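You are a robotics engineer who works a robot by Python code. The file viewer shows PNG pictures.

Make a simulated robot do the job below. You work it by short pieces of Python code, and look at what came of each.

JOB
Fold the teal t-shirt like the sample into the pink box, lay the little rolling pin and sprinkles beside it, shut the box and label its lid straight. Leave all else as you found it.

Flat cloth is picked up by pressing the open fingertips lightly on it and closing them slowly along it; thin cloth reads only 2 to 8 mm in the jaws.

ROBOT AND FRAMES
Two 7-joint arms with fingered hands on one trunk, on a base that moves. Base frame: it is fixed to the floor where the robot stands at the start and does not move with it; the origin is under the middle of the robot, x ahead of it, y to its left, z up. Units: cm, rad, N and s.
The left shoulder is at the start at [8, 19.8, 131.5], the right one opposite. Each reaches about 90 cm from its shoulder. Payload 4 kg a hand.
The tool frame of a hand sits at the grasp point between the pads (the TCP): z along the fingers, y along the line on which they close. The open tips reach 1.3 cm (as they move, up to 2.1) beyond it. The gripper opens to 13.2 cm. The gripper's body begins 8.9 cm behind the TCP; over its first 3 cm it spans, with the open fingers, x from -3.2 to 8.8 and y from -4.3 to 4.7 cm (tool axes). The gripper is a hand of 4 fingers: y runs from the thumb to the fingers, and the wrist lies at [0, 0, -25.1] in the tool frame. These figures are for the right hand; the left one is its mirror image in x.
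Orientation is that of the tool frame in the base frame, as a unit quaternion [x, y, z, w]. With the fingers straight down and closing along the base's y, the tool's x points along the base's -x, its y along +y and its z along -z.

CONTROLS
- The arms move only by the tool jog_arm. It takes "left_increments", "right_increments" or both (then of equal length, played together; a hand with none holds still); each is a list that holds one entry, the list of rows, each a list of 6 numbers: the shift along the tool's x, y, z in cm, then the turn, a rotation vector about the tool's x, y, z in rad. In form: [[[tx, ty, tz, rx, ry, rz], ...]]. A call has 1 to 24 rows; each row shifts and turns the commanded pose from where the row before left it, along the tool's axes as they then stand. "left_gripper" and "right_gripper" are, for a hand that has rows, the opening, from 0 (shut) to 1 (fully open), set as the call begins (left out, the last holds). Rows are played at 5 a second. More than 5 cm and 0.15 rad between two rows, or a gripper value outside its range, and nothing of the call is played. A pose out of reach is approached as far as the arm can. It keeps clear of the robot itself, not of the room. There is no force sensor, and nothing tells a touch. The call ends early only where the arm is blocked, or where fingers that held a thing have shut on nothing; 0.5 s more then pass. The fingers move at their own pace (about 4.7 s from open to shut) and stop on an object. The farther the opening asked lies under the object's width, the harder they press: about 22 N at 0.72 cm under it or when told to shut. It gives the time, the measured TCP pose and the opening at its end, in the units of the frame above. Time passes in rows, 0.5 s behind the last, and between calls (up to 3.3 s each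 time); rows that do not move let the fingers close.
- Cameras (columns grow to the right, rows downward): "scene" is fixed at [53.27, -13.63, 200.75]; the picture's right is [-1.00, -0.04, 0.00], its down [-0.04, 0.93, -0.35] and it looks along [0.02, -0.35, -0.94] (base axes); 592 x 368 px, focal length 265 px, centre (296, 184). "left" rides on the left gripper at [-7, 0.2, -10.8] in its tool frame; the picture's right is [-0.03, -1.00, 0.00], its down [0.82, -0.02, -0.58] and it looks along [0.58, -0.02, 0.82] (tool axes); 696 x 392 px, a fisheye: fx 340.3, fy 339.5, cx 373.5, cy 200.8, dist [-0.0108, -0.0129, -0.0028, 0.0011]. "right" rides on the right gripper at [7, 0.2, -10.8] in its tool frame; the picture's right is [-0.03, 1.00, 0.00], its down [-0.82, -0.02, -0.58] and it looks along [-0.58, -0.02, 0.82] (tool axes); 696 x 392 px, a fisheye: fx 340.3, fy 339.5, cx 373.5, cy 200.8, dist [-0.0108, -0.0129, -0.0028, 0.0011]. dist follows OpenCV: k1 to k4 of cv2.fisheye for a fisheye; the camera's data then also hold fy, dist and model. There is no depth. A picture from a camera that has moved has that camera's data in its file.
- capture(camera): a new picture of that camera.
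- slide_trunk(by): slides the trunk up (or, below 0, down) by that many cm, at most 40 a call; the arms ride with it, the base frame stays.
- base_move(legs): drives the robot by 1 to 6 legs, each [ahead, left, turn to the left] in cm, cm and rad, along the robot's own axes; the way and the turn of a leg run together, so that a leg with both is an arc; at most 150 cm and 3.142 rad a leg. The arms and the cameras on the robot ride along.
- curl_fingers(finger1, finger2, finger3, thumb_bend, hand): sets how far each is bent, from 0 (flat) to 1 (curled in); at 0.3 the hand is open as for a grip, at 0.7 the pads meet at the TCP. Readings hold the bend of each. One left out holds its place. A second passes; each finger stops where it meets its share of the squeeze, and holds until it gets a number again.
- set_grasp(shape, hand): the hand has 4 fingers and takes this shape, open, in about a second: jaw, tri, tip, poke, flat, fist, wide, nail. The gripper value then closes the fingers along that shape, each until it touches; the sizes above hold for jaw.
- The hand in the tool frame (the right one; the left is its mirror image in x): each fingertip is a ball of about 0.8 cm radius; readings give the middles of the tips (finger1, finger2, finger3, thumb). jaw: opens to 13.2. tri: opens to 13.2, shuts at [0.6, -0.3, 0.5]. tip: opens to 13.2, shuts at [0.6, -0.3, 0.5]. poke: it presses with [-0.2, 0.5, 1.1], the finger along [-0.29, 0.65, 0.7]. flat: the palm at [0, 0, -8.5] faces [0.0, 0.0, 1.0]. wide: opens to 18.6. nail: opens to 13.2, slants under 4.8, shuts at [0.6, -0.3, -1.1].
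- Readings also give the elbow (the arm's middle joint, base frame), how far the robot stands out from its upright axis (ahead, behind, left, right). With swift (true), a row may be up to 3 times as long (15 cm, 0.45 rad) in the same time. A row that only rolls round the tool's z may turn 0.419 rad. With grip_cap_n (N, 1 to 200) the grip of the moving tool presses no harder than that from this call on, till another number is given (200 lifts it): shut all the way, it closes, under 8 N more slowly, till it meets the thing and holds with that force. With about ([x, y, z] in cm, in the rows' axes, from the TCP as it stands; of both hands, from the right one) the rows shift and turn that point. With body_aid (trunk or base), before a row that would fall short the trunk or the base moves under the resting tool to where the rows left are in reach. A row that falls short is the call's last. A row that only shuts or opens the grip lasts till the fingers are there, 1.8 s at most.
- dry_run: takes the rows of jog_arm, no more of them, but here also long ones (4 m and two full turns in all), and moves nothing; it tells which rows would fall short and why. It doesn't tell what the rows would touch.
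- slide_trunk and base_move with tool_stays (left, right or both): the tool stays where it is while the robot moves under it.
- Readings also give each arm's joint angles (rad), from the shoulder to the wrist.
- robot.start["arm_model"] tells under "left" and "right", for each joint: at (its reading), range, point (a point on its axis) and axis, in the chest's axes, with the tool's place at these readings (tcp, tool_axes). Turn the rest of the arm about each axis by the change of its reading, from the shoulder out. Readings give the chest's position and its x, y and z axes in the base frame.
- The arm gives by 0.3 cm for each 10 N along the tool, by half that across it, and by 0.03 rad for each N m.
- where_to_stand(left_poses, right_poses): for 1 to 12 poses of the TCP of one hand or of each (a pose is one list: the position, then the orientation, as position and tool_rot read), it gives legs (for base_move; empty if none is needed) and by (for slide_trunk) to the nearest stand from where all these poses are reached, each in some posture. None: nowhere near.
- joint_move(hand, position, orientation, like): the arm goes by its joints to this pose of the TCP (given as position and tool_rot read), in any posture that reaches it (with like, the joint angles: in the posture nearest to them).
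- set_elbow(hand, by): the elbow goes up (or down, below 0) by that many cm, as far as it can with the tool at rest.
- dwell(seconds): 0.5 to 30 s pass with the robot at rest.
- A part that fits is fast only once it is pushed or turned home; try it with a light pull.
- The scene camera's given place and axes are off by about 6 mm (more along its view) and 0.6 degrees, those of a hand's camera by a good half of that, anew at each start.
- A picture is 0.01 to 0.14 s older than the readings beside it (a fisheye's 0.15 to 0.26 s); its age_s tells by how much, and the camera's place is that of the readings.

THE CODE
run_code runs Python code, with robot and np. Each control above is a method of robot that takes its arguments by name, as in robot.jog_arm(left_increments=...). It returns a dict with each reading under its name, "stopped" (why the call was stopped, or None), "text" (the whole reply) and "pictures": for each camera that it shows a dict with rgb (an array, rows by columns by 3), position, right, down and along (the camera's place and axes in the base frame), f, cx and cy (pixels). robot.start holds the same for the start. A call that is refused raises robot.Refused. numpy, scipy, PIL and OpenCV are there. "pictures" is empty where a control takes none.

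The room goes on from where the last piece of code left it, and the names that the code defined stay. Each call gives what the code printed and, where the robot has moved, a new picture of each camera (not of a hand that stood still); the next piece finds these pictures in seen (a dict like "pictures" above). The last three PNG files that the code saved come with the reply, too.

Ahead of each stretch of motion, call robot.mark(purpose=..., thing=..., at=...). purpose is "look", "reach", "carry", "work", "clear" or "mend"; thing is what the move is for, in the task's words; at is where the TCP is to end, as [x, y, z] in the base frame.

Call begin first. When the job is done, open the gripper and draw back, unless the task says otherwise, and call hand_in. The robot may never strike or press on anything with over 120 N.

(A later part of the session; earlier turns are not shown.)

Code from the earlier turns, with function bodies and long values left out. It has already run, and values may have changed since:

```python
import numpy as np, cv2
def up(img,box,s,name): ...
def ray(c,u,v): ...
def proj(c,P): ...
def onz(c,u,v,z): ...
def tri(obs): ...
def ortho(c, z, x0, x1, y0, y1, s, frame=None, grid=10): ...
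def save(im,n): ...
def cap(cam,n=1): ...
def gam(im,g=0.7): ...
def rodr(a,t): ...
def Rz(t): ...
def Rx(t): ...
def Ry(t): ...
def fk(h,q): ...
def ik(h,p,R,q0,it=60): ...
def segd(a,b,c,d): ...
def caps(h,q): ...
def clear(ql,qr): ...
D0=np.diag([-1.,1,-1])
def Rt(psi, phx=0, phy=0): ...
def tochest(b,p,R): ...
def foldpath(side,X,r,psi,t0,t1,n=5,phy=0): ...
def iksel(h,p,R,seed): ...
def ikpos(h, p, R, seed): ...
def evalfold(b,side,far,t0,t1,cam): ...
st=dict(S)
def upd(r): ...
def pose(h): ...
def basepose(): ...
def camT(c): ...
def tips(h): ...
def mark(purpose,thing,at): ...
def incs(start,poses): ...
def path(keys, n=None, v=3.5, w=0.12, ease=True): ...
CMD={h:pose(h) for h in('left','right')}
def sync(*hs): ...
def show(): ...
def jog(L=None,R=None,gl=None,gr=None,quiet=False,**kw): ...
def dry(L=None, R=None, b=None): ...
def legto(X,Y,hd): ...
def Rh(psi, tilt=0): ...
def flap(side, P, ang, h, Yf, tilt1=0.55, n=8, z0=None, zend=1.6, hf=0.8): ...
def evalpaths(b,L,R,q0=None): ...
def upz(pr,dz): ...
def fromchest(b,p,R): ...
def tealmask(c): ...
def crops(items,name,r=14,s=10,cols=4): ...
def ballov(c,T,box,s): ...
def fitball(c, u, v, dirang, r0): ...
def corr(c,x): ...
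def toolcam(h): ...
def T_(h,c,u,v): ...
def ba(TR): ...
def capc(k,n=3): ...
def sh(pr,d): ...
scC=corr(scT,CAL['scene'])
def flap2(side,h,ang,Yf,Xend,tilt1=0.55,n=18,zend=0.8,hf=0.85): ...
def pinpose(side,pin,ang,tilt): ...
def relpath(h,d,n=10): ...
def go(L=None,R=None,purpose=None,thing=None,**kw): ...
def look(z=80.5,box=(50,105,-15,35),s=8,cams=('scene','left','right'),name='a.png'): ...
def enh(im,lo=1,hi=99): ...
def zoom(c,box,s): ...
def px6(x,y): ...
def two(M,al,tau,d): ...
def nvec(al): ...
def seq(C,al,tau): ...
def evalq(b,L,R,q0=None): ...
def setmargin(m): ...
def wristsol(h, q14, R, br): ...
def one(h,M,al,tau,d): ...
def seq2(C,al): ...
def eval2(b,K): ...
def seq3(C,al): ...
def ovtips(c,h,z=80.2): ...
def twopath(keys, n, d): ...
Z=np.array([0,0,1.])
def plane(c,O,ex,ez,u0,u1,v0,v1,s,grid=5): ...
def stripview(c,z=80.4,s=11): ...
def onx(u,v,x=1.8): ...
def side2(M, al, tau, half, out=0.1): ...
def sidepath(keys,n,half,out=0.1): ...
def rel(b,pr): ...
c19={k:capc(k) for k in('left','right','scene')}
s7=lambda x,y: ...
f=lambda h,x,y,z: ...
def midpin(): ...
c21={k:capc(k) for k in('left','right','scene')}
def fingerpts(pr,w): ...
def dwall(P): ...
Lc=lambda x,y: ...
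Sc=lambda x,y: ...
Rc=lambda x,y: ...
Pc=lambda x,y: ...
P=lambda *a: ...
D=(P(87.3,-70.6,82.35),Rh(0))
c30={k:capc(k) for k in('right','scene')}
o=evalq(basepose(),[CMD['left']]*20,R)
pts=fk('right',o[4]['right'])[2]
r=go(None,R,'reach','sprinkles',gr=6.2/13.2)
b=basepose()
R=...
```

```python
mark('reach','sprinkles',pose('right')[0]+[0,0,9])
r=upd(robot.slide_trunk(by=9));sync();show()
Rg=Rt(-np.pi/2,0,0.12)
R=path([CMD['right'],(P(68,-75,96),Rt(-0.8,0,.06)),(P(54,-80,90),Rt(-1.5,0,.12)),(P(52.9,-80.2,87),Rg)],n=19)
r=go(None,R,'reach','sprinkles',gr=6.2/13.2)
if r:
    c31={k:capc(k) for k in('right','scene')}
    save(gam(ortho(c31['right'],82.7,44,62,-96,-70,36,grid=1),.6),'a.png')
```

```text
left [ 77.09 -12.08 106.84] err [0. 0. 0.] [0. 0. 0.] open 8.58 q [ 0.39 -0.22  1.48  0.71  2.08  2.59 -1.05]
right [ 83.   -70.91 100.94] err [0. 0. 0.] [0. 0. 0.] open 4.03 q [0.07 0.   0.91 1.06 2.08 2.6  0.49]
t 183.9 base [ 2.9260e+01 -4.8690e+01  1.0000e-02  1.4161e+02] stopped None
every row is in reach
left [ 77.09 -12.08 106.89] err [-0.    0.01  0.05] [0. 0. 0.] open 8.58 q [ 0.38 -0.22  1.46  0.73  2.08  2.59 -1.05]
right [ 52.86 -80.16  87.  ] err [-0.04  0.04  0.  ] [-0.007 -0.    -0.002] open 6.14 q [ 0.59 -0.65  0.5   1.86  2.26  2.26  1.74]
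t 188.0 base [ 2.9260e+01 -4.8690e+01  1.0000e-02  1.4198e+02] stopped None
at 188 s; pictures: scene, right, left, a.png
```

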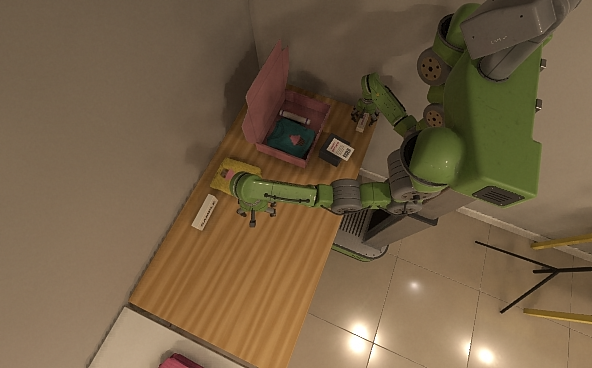

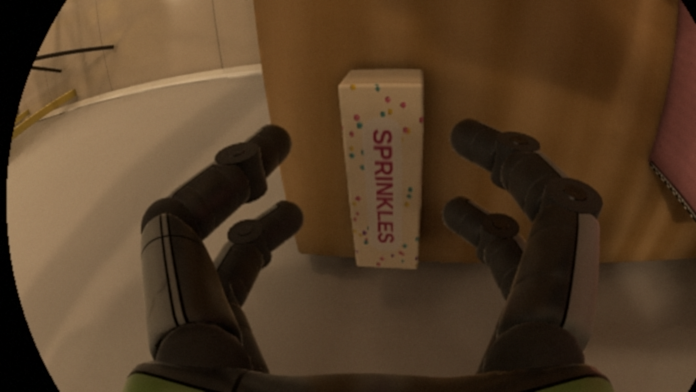

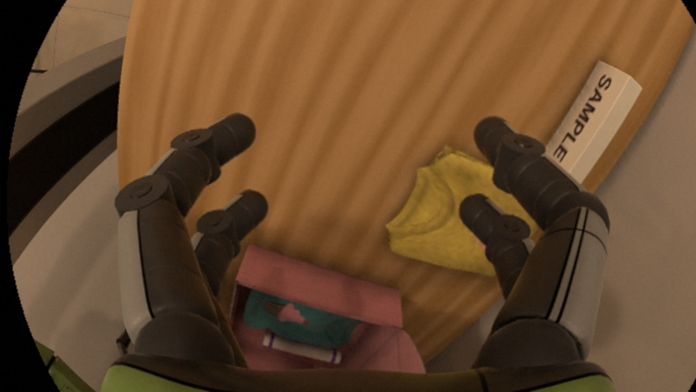

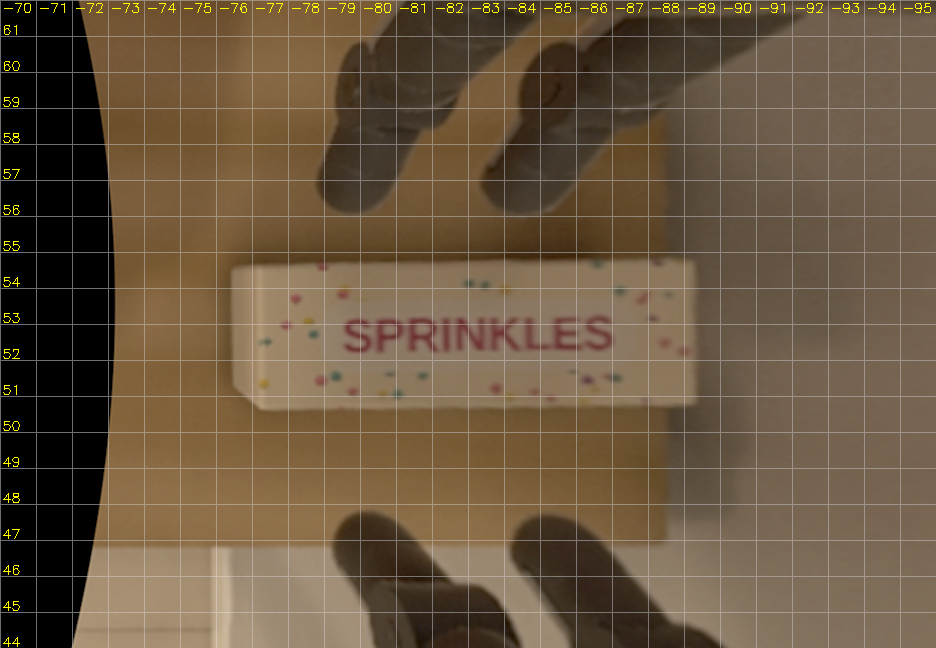

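```python
Rg=Rt(-np.pi/2+0.013,0,0.12);G=(P(52.68,-80.15,81.68)-Rg[:,2]*.5,Rg)
r=go(None,path([CMD['right'],G],n=6),'reach','sprinkles')
r=jog(None,[G]*9,gr=0,grip_cap_n=6)
print(st['right_fingertips'],tips('right').round(2))
```

```text
every row is in reach
left [ 77.09 -12.08 106.89] err [0.   0.   0.05] [-0.001  0.003  0.   ] open 8.58 q [ 0.38 -0.22  1.46  0.73  2.08  2.59 -1.05]
right [ 52.76 -80.11  82.18] err [0.02 0.04 0.  ] [-0.004 -0.006 -0.005] open 6.14 q [ 0.6  -0.58  0.38  1.78  2.39  2.05  1.86]
t 189.6 base [ 2.9260e+01 -4.8690e+01  1.0000e-02  1.4198e+02] stopped None
left [ 77.1  -12.08 106.89] err [0.01 0.   0.05] [-0.001  0.003  0.   ] open 8.58 q [ 0.38 -0.22  1.46  0.73  2.08  2.59 -1.05]
right [ 52.78 -80.1   82.2 ] err [0.04 0.05 0.02] [-0.004 -0.006 -0.005] open 3.62 q [ 0.6  -0.58  0.38  1.78  2.39  2.05  1.86]
t 192.8 base [ 2.9260e+01 -4.8690e+01  1.0000e-02  1.4198e+02] stopped None
[[1.76, 2.45, 0.58], [-1.84, 2.56, 0.52], [-1.85, -2.62, 0.46], [1.9, -2.64, 0.52]] [[ 55.13 -78.33  81.34]
 [ 55.28 -81.93  81.4 ]
 [ 50.14 -81.97  82.05]
 [ 50.08 -78.22  81.98]]
at 193 s; pictures: scene, right
```

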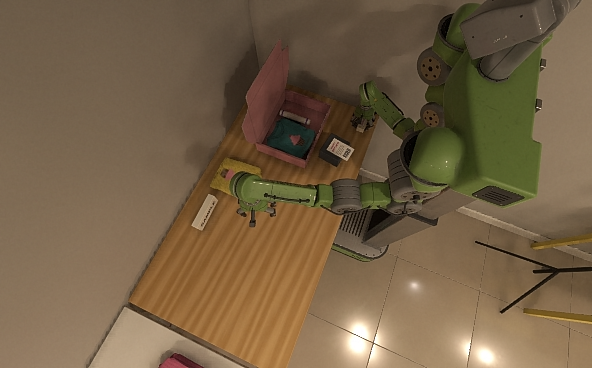

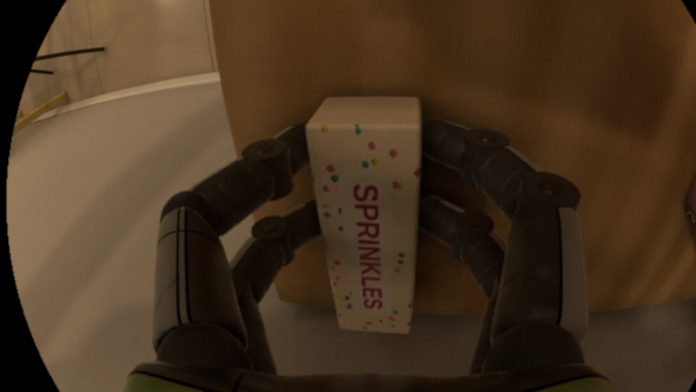

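```python
ca=capc('right')
r=go(None,path([G,sh(G,(0.3,0,3))],n=4),'carry','sprinkles')
cb=capc('right');print(st['right_fingertips'])
save(np.hstack([zoom(ca,(280,80,470,350),3),zoom(cb,(280,80,470,350),3)]),'a.png')
```

```text
every row is in reach
left [ 77.08 -12.09 106.9 ] err [-0.01 -0.    0.06] [0. 0. 0.] open 8.58 q [ 0.38 -0.22  1.46  0.73  2.08  2.6  -1.05]
right [ 53.09 -80.1   85.15] err [ 0.05  0.05 -0.03] [-0.004 -0.006 -0.005] open 3.62 q [ 0.59 -0.62  0.45  1.83  2.31  2.18  1.78]
t 194.5 base [ 2.9260e+01 -4.8690e+01  1.0000e-02  1.4198e+02] stopped None
[[1.76, 2.45, 0.58], [-1.84, 2.56, 0.52], [-1.85, -2.62, 0.46], [1.9, -2.64, 0.52]]
at 195 s; pictures: scene, right, a.png
```

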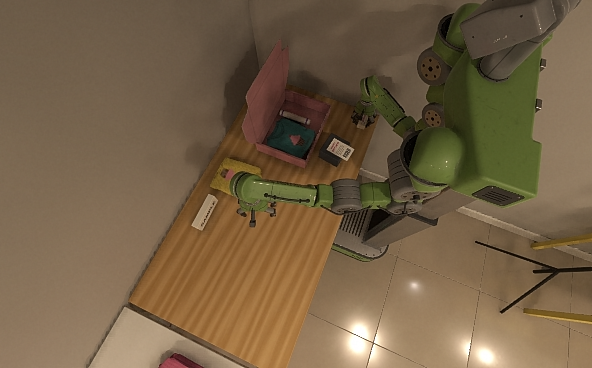

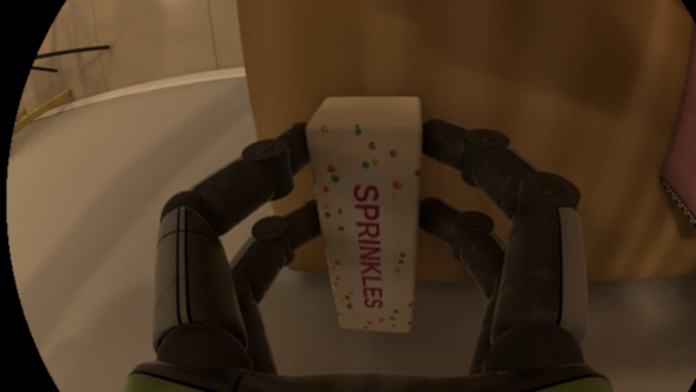

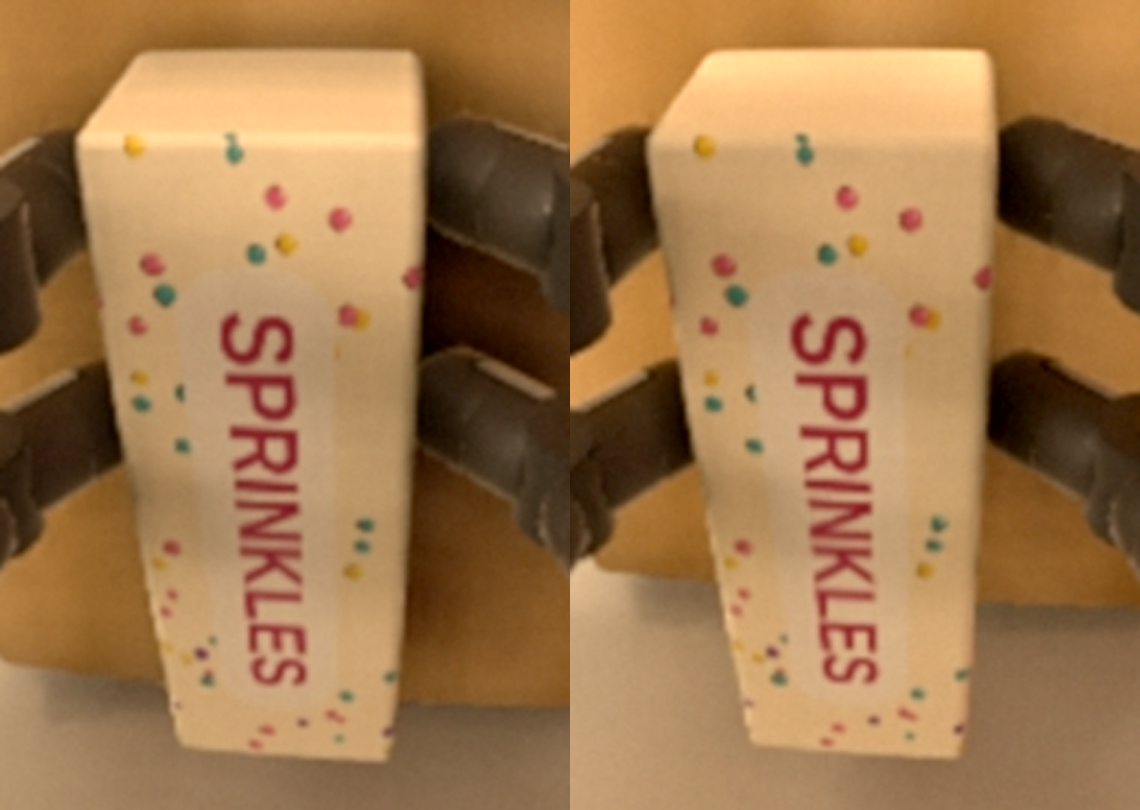

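```python
Rp=Rt(0.013,0.3,0);pp=lambda x,y,z,Rm:(P(x,y,z)-Rm[:,2]*.5,Rm)
R=path([CMD['right'],pp(56,-79.5,90.5,Rt(-1.35,0.02,.11)),pp(66,-77,92.5,Rt(-0.6,.18,.06)),pp(75.9,-74.8,91,Rp)],n=20)
r=go(None,R,'carry','sprinkles')
c32={k:capc(k) for k in('right','scene')}
save(np.hstack([gam(ortho(c32['right'],z,66,92,-85,-60,22,grid=1),.5) for z in(80.3,88)]),'a.png')
```

```text
every row is in reach
left [ 77.09 -12.08 106.89] err [0.   0.   0.05] [0. 0. 0.] open 8.58 q [ 0.39 -0.22  1.43  0.76  2.07  2.6  -1.06]
right [ 75.97 -74.71  91.44] err [ 0.07 -0.06 -0.04] [-0.006 -0.004 -0.006] open 3.58 q [-0.02 -0.23  0.73  1.28  2.05  2.21  0.75]
t 199.1 base [ 2.9260e+01 -4.8690e+01  1.0000e-02  1.4229e+02] stopped None
at 199 s; pictures: scene, right, a.png
```

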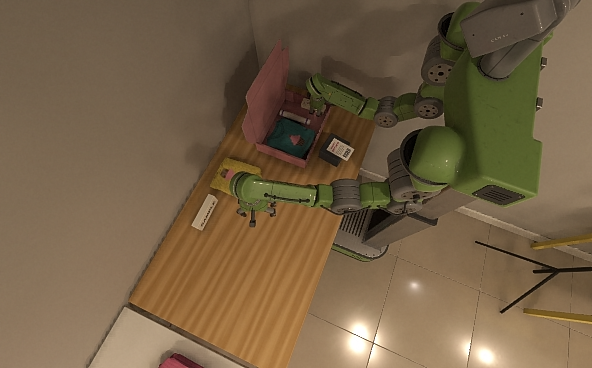

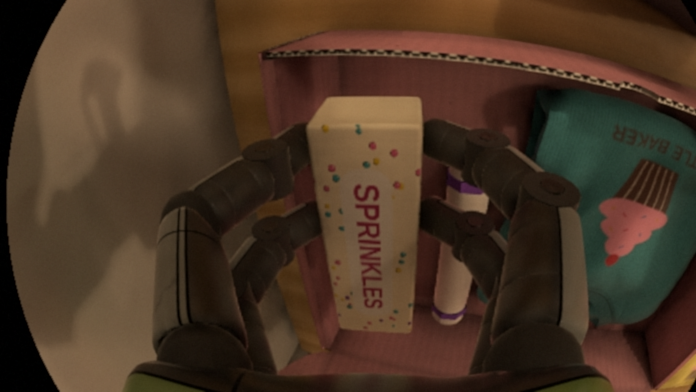

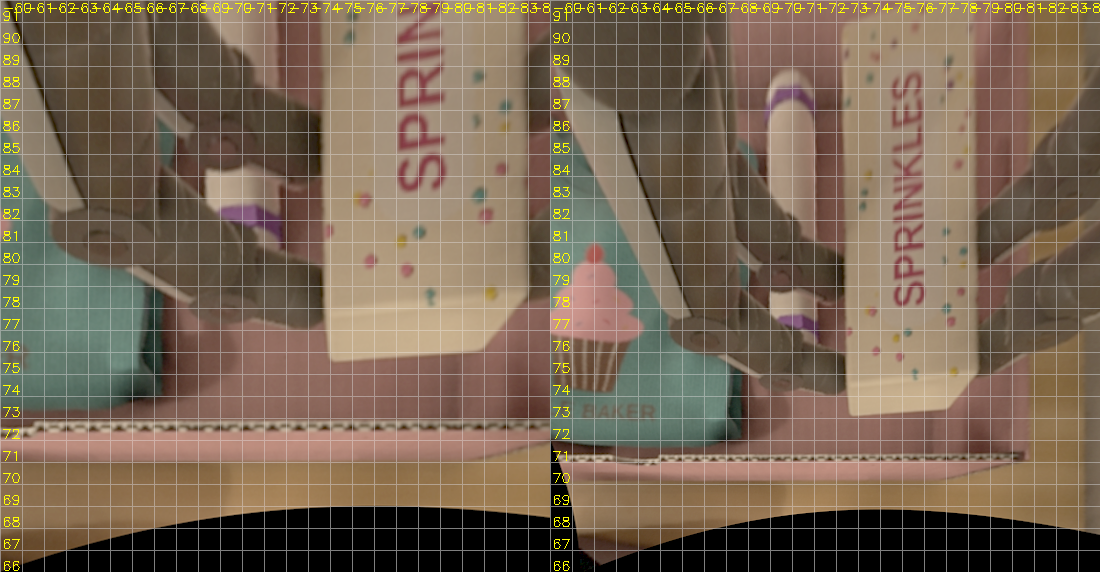

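```python
D=pp(75.7,-74.75,82.65,Rp)
r=go(None,path([CMD['right'],D],n=9),'carry','sprinkles')
R=[D]*3+path([D,pp(75.7,-74.8,86,Rp),pp(76.5,-74.5,93,Rt(0,.2,0))],n=9)
r=go(None,R,'clear','sprinkles',gr=4.5/13.2,grip_cap_n=200)
c33={k:capc(k) for k in('right','scene')}
save(np.hstack([gam(ortho(c33['right'],z,68,100,-85,-60,22,grid=1),.5) for z in(83.2,88)]),'a.png')
up(gam(c33['scene']['rgb'],.6),(230,30,360,180),7,'c.png')
```

```text
every row is in reach
left [ 77.1  -12.08 106.9 ] err [0.01 0.   0.06] [0. 0. 0.] open 8.58 q [ 0.39 -0.22  1.43  0.76  2.07  2.6  -1.06]
right [ 75.76 -74.69  83.13] err [ 0.06 -0.09  0.  ] [-0.006 -0.004 -0.006] open 3.58 q [-0.02 -0.13  0.49  1.19  2.23  1.9   0.99]
t 201.3 base [ 2.9260e+01 -4.8690e+01  1.0000e-02  1.4229e+02] stopped None
every row is in reach
left [ 77.1  -12.07 106.9 ] err [0.01 0.01 0.06] [0. 0. 0.] open 8.58 q [ 0.39 -0.22  1.43  0.76  2.07  2.6  -1.06]
right [ 76.53 -74.48  93.52] err [ 0.03 -0.08  0.03] [-0.009 -0.003 -0.005] open 4.38 q [ 0.04 -0.22  0.77  1.29  2.08  2.31  0.65]
t 204.7 base [ 2.9260e+01 -4.8690e+01  1.0000e-02  1.4229e+02] stopped None
at 205 s; pictures: scene, right, a.png, c.png
```

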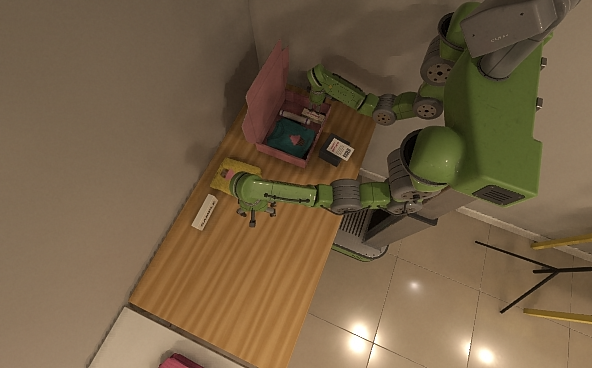

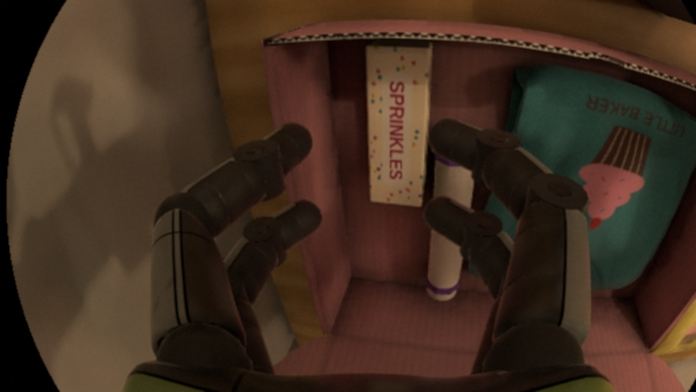

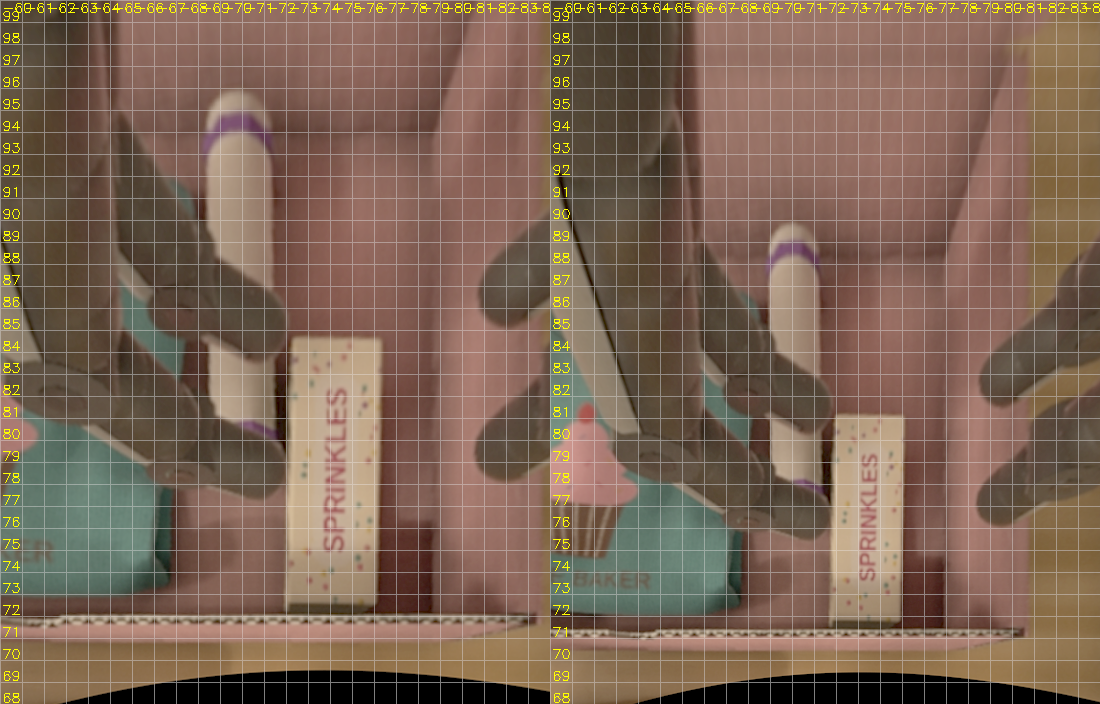

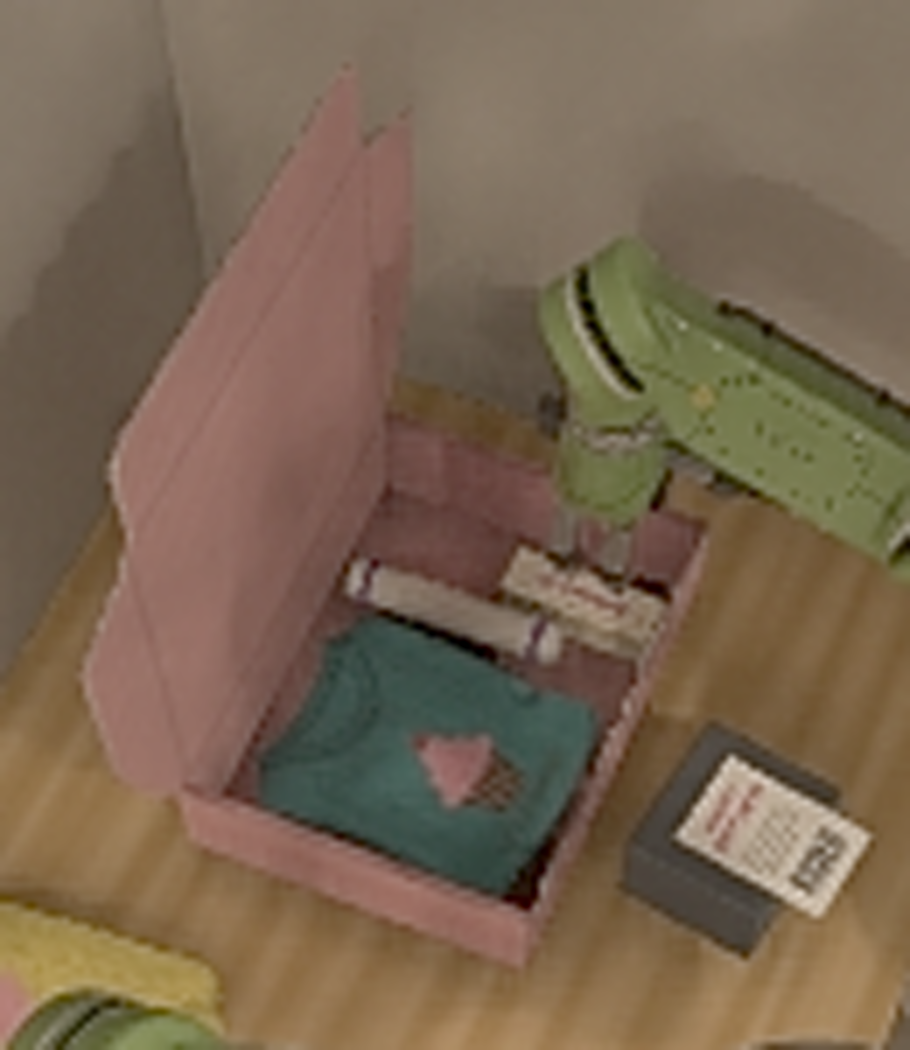

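```python
EX,EY=P(1,0,0),P(0,1,0)
def lidview(c,X=97.5,s=11): return plane(c,P(X,0,0),-EY,Z,34,94,78,126,s,grid=2)
save(np.vstack([np.hstack([lidview(scC),lidview(c19['left'])]),np.hstack([lidview(c19['right']),lidview(c21['left'])])]),'a.png')
save(lidview(c33['scene'],s=20),'b.png')
```

```text
at 205 s; pictures: a.png, b.png
```

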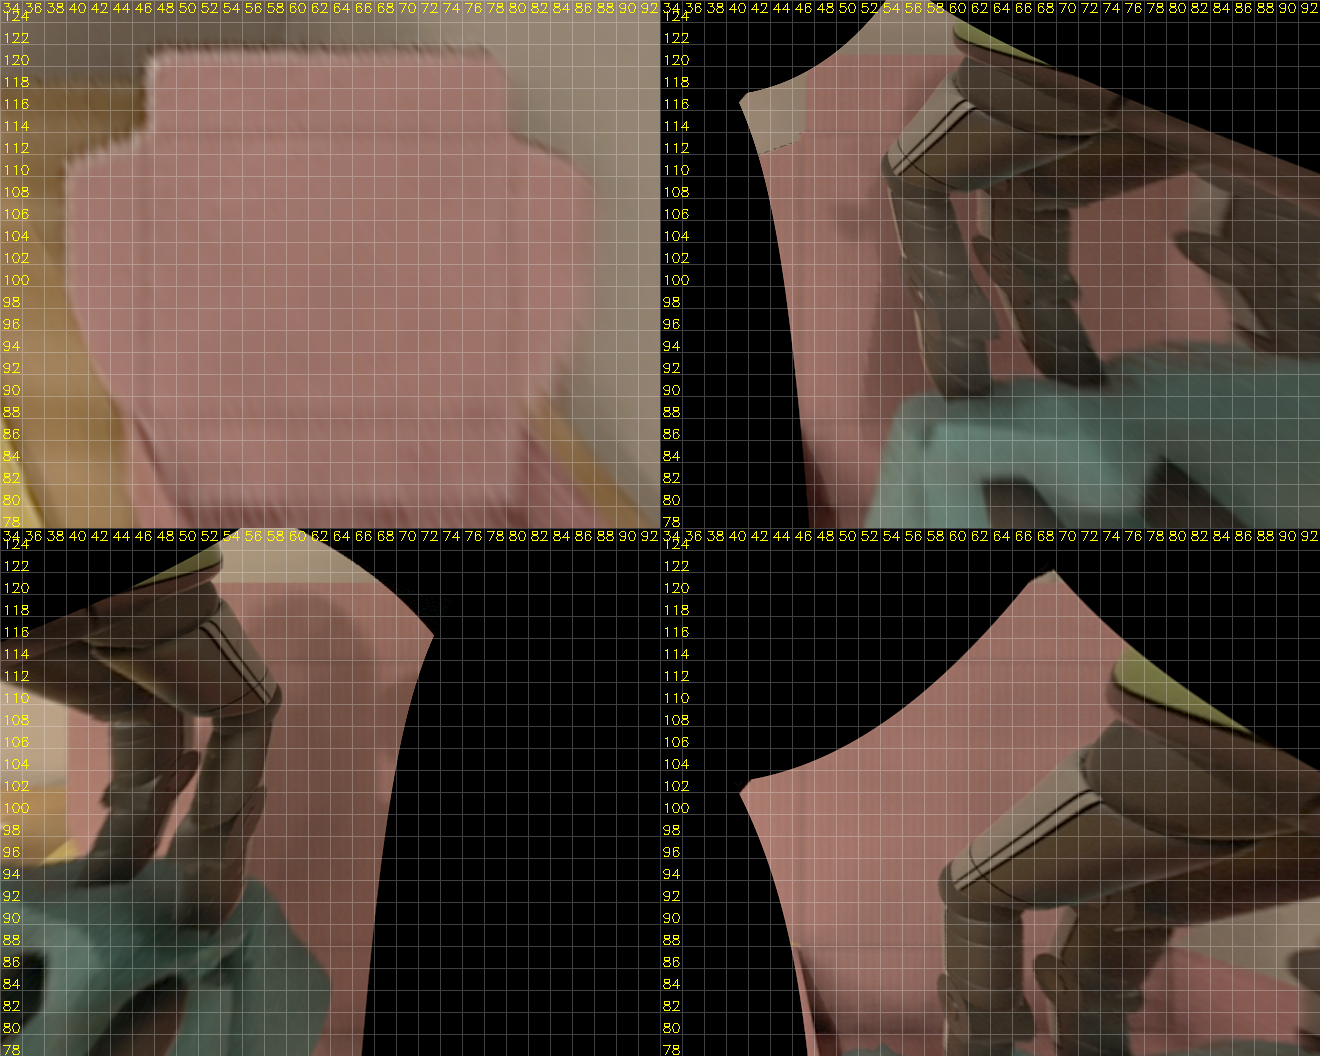

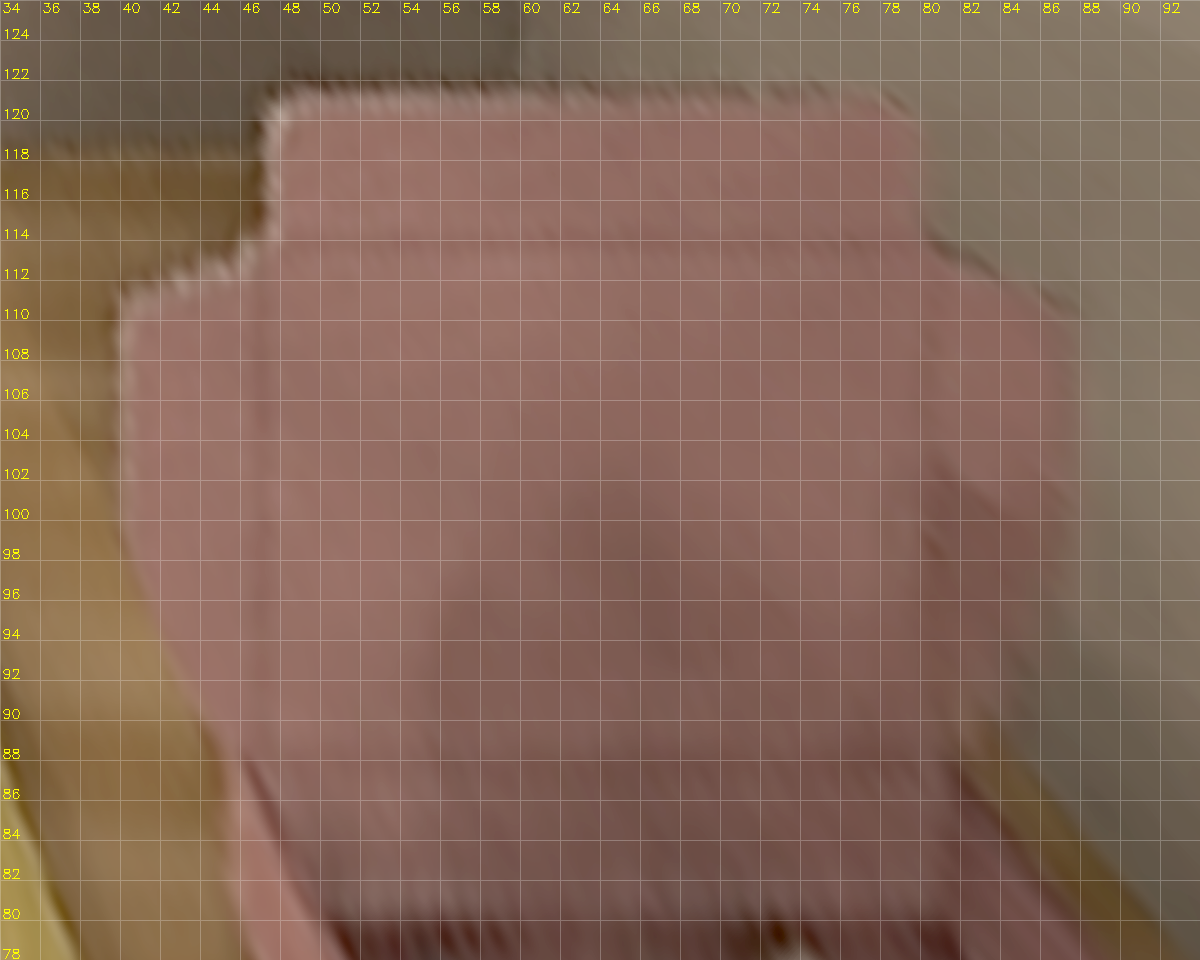

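```python
save(zoom(c31['right'],(60,40,280,130),6),'a.png')
im=c31['right']['rgb'].astype(float).sum(-1)
for u in(120,160,200,240):
    col=cv2.GaussianBlur(im,(0,0),.7)[55:110,u];g=np.gradient(col);v1=55+g.argmax();v2=55+g.argmin()
    print(u,v1,v2,onz(c31['right'],u,v1,0).round(1),[onz(c31['right'],u,v2,z).round(1) for z in(6,8,10)])
print(c31['right']['position'])
# skirting in the scene picture
for uv in[(300+245/4,150+98/4),(300+600/4,150+232/4)]: print(onz(scC,*uv,0).round(1))
for uv in[(300+245/4,150+73/4),(300+600/4,150+207/4)]: print([onz(scC,*uv,z).round(1) for z in(6,8,10)])
# corner of the two walls
for uv in[(200+320/6,30+20/6),(200+355/6,30+220/6)]: print([onz(scC,*uv,z).round(1) for z in(100,110,120,130)])
save(zoom(scC,(350,160,470,220),10),'b.png')
```

```text
120 89 96 [-62.9 -92.7   0. ] [array([-56.9, -94.3,   6. ]), array([-54.5, -93.8,   8. ]), array([-52.1, -93.3,  10. ])]
160 79 87 [-37.7 -92.3  -0. ] [array([-33. , -94.1,   6. ]), array([-31.1, -93.6,   8. ]), array([-29.2, -93.1,  10. ])]
200 72 80 [-18.  -92.5   0. ] [array([-14.2, -94. ,   6. ]), array([-12.7, -93.5,   8. ]), array([-11.2, -93.1,  10. ])]
240 66 76 [ -1.5 -92.4   0. ] [array([  1.3, -94.4,   6. ]), array([  2.4, -93.9,   8. ]), array([  3.6, -93.5,  10. ])]
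[ 54.3973921  -72.80446355  98.10709909]
[ 36.5 -92.9   0. ]
[-37.3 -93.    0. ]
[array([ 38.7, -95.2,   6. ]), array([ 38.9, -94.2,   8. ]), array([ 39. , -93.2,  10. ])]
[array([-33.6, -95.1,   6. ]), array([-32.7, -94.1,   8. ]), array([-31.8, -93. ,  10. ])]
[array([122.6, -98.7, 100. ]), array([115.9, -88.6, 110. ]), array([109.3, -78.4, 120. ]), array([102.7, -68.2, 130. ])]
[array([110. , -79.7, 100. ]), array([104.6, -71.4, 110. ]), array([ 99.2, -63. , 120. ]), array([ 93.8, -54.7, 130. ])]
at 205 s; pictures: a.png, b.png
```

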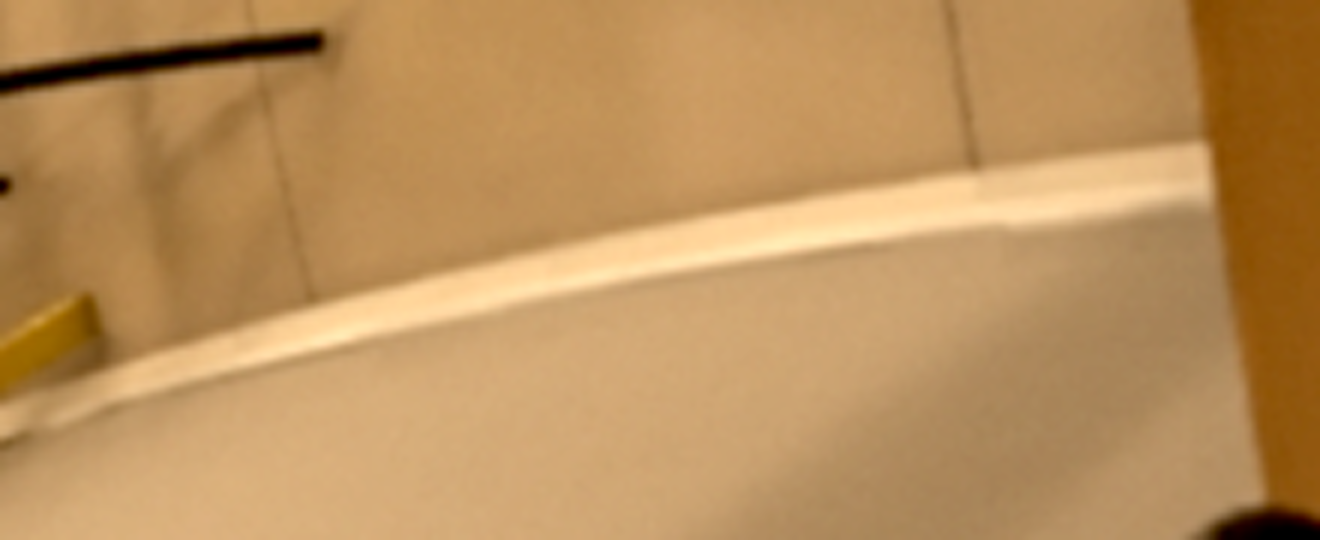

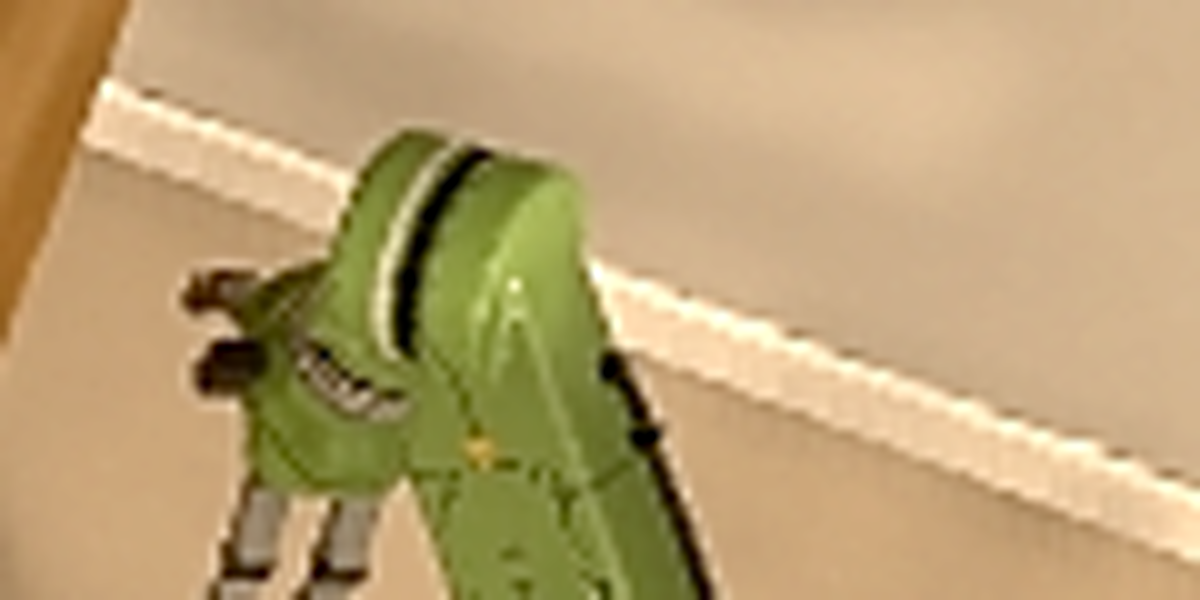

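```python
Rc=Rt(0,0.15,0)
R=path([CMD['right'],pp(78,-75,89,Rc),pp(78.3,-75.1,84.0,Rc)],n=10)
r=go(None,R,'mend','sprinkles',gr=0.3/13.2)
print(tips('right').round(2))
```

```text
every row is in reach
left [ 76.99 -11.95 106.93] err [-0.1   0.13  0.09] [-0.003 -0.001  0.   ] open 8.58 q [ 0.39 -0.22  1.43  0.76  2.07  2.6  -1.06]
right [ 78.45 -75.03  84.82] err [ 0.15 -0.01  0.33] [-0.004 -0.005 -0.009] open 0.35 q [ 0.09 -0.04  0.49  1.16  2.36  1.95  0.86]
t 207.2 base [ 2.926e+01 -4.869e+01  1.000e-02  1.423e+02] stopped None
[[ 76.63 -74.29  84.3 ]
 [ 80.18 -74.28  84.19]
 [ 80.23 -76.19  84.5 ]
 [ 76.52 -76.06  84.44]]
at 207 s; pictures: scene, right
```

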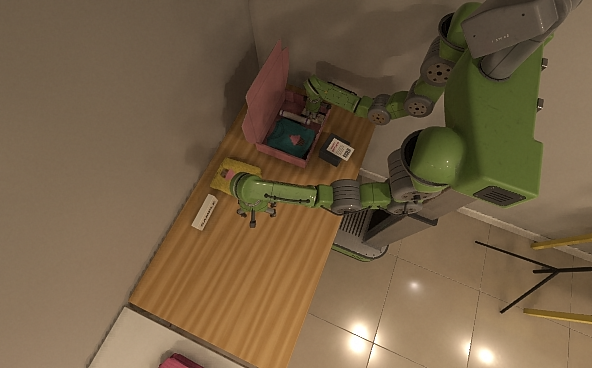

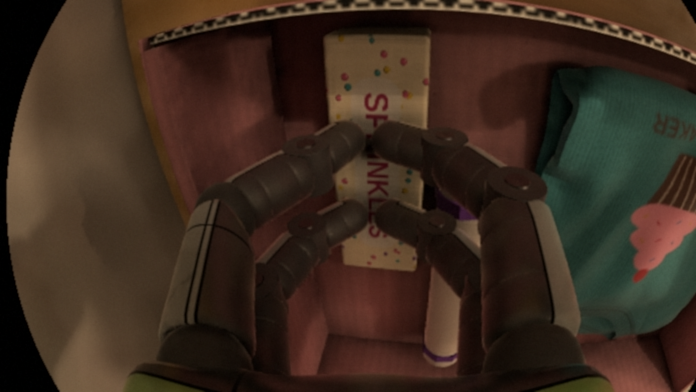

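```python
G=CMD['right']
R=[sh(G,(0,0,.22))]+path([sh(G,(0,0,.22)),sh(G,(3.5,0,.22))],n=6)+path([sh(G,(3.5,0,.22)),sh(G,(3.5,0,4)),sh(G,(2,0,11))],n=7)
r=go(None,R,'mend','sprinkles')
c34={k:capc(k) for k in('right','scene')}
save(np.hstack([gam(ortho(c34['right'],z,68,100,-85,-60,22,grid=1),.5) for z in(83.4,88)]),'a.png')
```

```text
every row is in reach
left [ 77.03 -12.03 106.94] err [-0.06  0.05  0.1 ] [-0.001  0.003  0.   ] open 8.58 q [ 0.39 -0.22  1.44  0.76  2.07  2.61 -1.07]
right [ 80.28 -75.15  95.48] err [-0.02 -0.12 -0.01] [-0.004 -0.003 -0.007] open 0.26 q [ 0.09 -0.08  0.76  1.18  2.11  2.35  0.58]
t 210.4 base [ 2.9260e+01 -4.8690e+01  1.0000e-02  1.4229e+02] stopped None
at 210 s; pictures: scene, right, a.png
```

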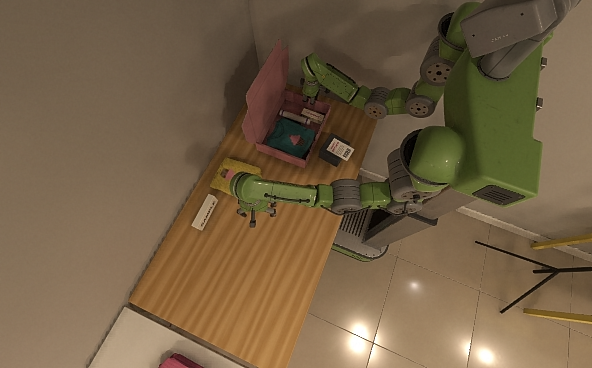

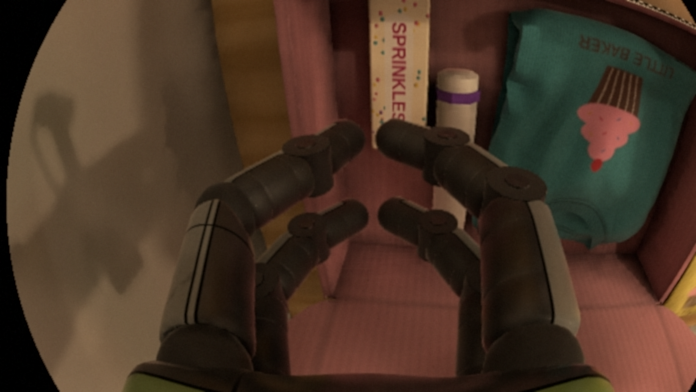

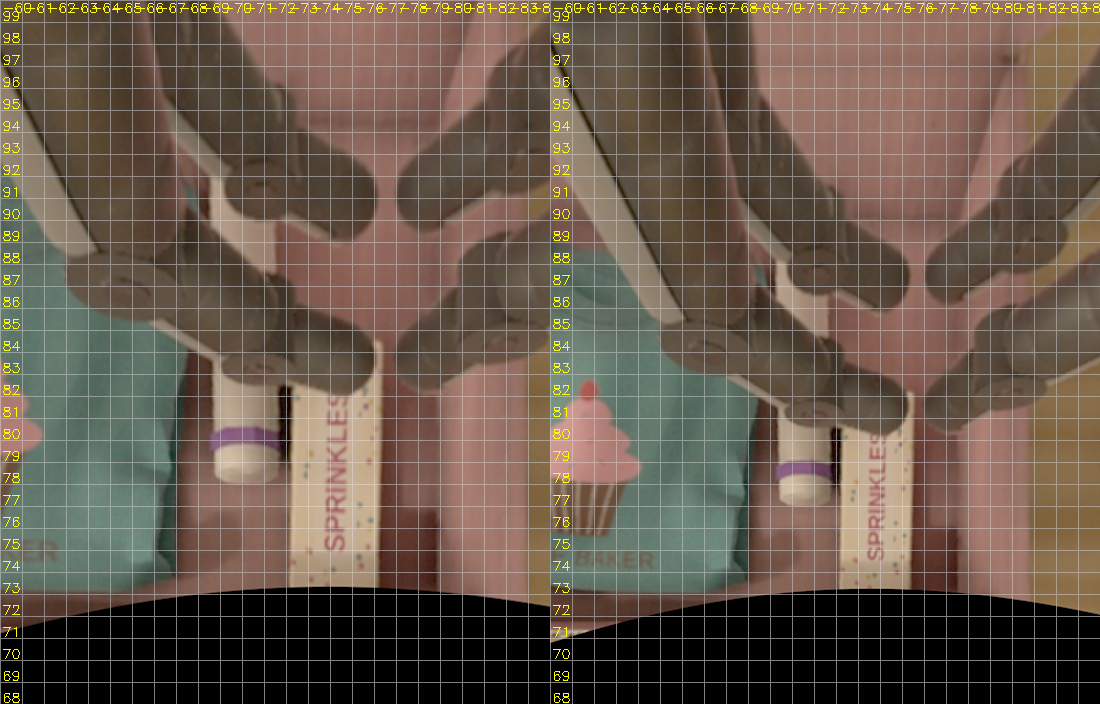

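```python
print(onz(c33['right'],368,46,83.45),onz(c33['right'],430,46,83.45),onz(c33['right'],400,38,88))
Rc=Rt(0,0.1,0.3)
nt=lambda x,y,z:(P(x,y,z)-Rc@P(1.8,0,.5),Rc)
R=path([CMD['right'],nt(73.6,-75,90),nt(72.5,-75,86),nt(72.45,-75,83.95)],n=11)
r=go(None,R,'mend','sprinkles')
print(tips('right').round(2))
```

```text
[ 72.54412916 -76.85017857  83.45      ] [ 72.46993811 -73.00548447  83.45      ] [ 71.39453021 -74.18465023  88.        ]
every row is in reach
left [ 76.7  -11.9  106.98] err [-0.39  0.19  0.14] [-0.003 -0.003 -0.   ] open 8.58 q [ 0.38 -0.21  1.43  0.76  2.07  2.6  -1.06]
right [ 74.67 -74.96  85.14] err [ 0.35 -0.01  1.25] [-0.01  -0.03  -0.007] open 0.48 q [0.11 0.08 0.51 0.95 2.19 2.26 0.64]
t 213.1 base [ 2.9240e+01 -4.8690e+01  1.0000e-02  1.4233e+02] stopped None
[[ 72.7  -74.    85.  ]
 [ 76.36 -74.33  84.32]
 [ 76.29 -76.    84.4 ]
 [ 72.7  -75.96  85.26]]
at 213 s; pictures: scene, right
```

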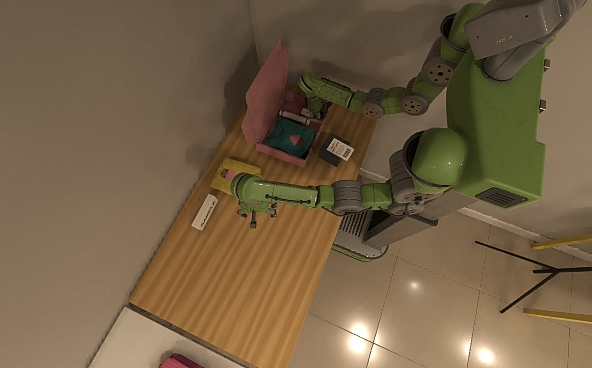

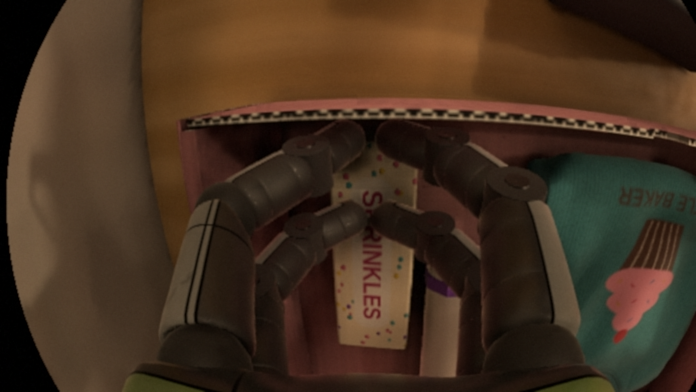

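```python
G=sh(CMD['right'],(0.1,0,0.9))
R=[G,G]+path([G,sh(G,(3.2,0,0))],n=7)
mark('mend','sprinkles',R[-1][0])
r=jog(None,R)
print(tips('right').round(2))
c35=capc('right')
save(np.hstack([gam(ortho(c35,z,68,100,-85,-60,22,grid=1),.5) for z in(83.45,88)]),'a.png')
```

```text
left [ 76.95 -11.93 106.94] err [-0.14  0.15  0.1 ] [-0.003 -0.001  0.   ] open 8.58 q [ 0.39 -0.21  1.43  0.76  2.07  2.6  -1.06]
right [ 77.99 -75.05  85.4 ] err [ 0.37 -0.1   0.61] [-0.002 -0.018 -0.005] open 0.35 q [0.1  0.24 0.43 0.84 2.22 2.22 0.67]
t 215.7 base [ 2.926e+01 -4.869e+01  1.000e-02  1.423e+02] stopped None
[[ 76.02 -74.09  85.3 ]
 [ 79.65 -74.1   84.41]
 [ 79.57 -76.01  84.5 ]
 [ 76.02 -76.06  85.53]]
at 216 s; pictures: scene, right, a.png
```

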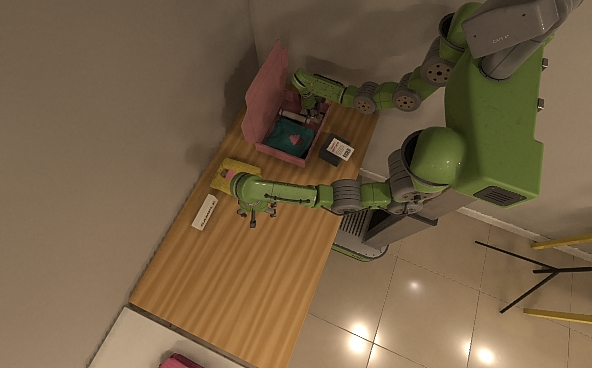

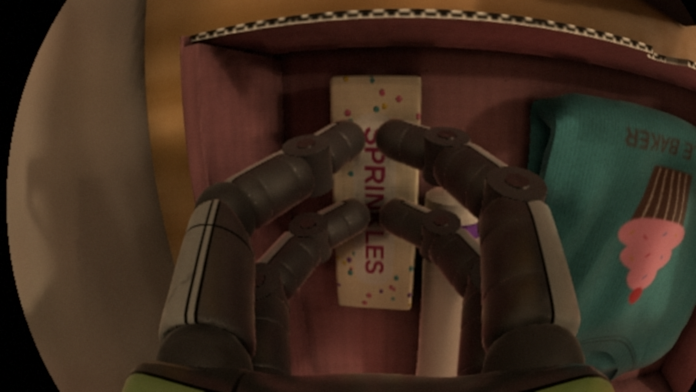

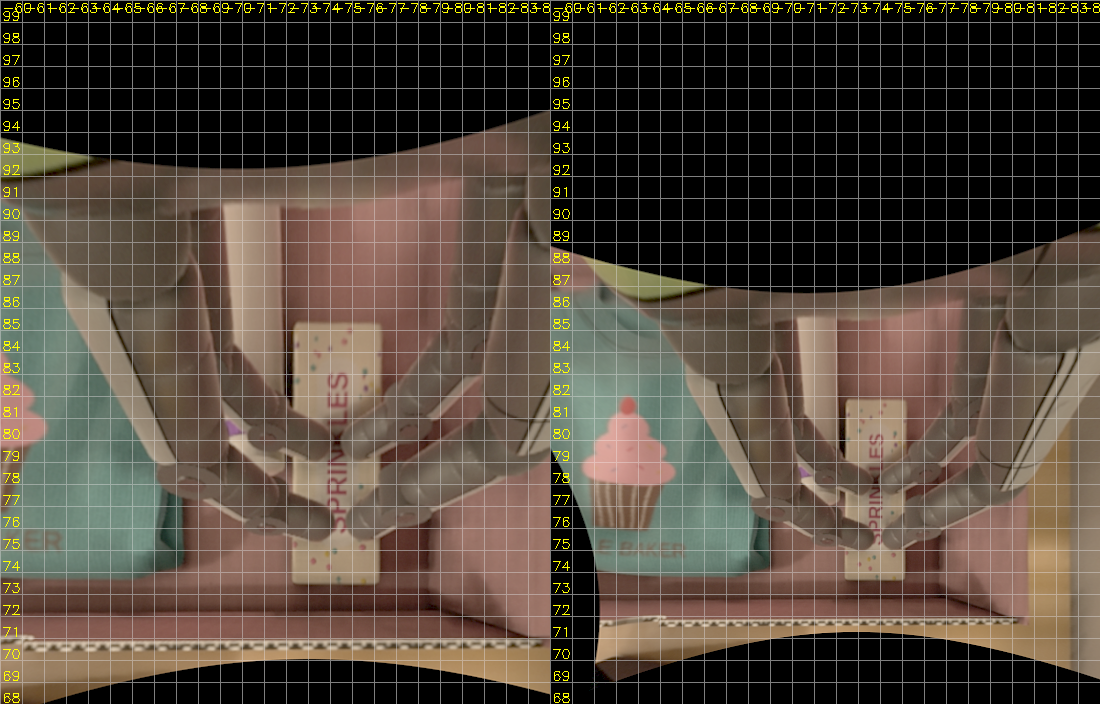

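```python
XH,ZH=97.65,88.1;YL,YR=-46.9,-80.5
def lpinch(a,w=4.5,z=109.4,tl=0.33,back=0):
    R=Rz(a)@Rt(np.pi/2,tl,0);p=P(XH,YL,z)+Rz(a)@P(0,w,0)
    return (p-R[:,2]*(.5+back),R)
def rpush(a,w=6.3,z=109.3,gap=0,lead=.08,ty=0):
    Q=Rz(-a);R=Ry(-ty)@Rz(-a-lead)@D0;p=P(XH,YR,z)+Q@P(2.85+gap,-w,0)
    return (p-R[:,2]*.5,R)
aa=np.linspace(0,1.92,7)
for bx in(33,34.5,36):
  for ty in (0,.15):
    b=(bx,-48.7,0.01,142.3)
    L=[lpinch(0,back=6)]+[lpinch(a) for a in aa];R=[rpush(0,z=116,gap=1)]+[rpush(a,ty=ty*a/1.92) for a in aa]
    o=evalq(b,L,R);print(bx,ty,np.round(o[:4],2),o[4]['left'].round(2),o[4]['right'].round(2));dry(L,R,b)
```

```text
33 0 [ 0.02 17.73  0.03 15.76] [-0.47  0.41  0.55  1.17  1.96  2.43  1.34] [0.26 0.34 0.86 0.84 1.87 2.83 2.05]
every row is in reach
33 0.15 [ 0.02 17.48  0.03 15.76] [-0.47  0.41  0.55  1.17  1.96  2.43  1.34] [0.28 0.3  0.66 1.24 1.92 2.83 2.06]
every row is in reach
34.5 0 [ 0.02 17.64  0.04 14.99] [-0.49  0.36  0.59  1.21  1.91  2.48  1.31] [0.27 0.25 0.99 0.81 1.88 2.83 2.05]
every row is in reach
34.5 0.15 [ 0.02 17.48  0.03 14.99] [-0.49  0.36  0.59  1.21  1.91  2.48  1.31] [0.29 0.2  0.78 1.21 1.92 2.83 2.05]
every row is in reach
36 0 [1.000e-02 1.756e+01 3.000e-02 1.430e+01] [-0.5   0.3   0.62  1.26  1.86  2.54  1.27] [0.28 0.16 1.1  0.8  1.87 2.83 2.04]
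every row is in reach
36 0.15 [1.000e-02 1.748e+01 3.000e-02 1.399e+01] [-0.5   0.3   0.62  1.26  1.86  2.54  1.27] [0.3  0.11 0.9  1.19 1.93 2.83 2.04]
every row is in reach
at 221 s; pictures: scene
```

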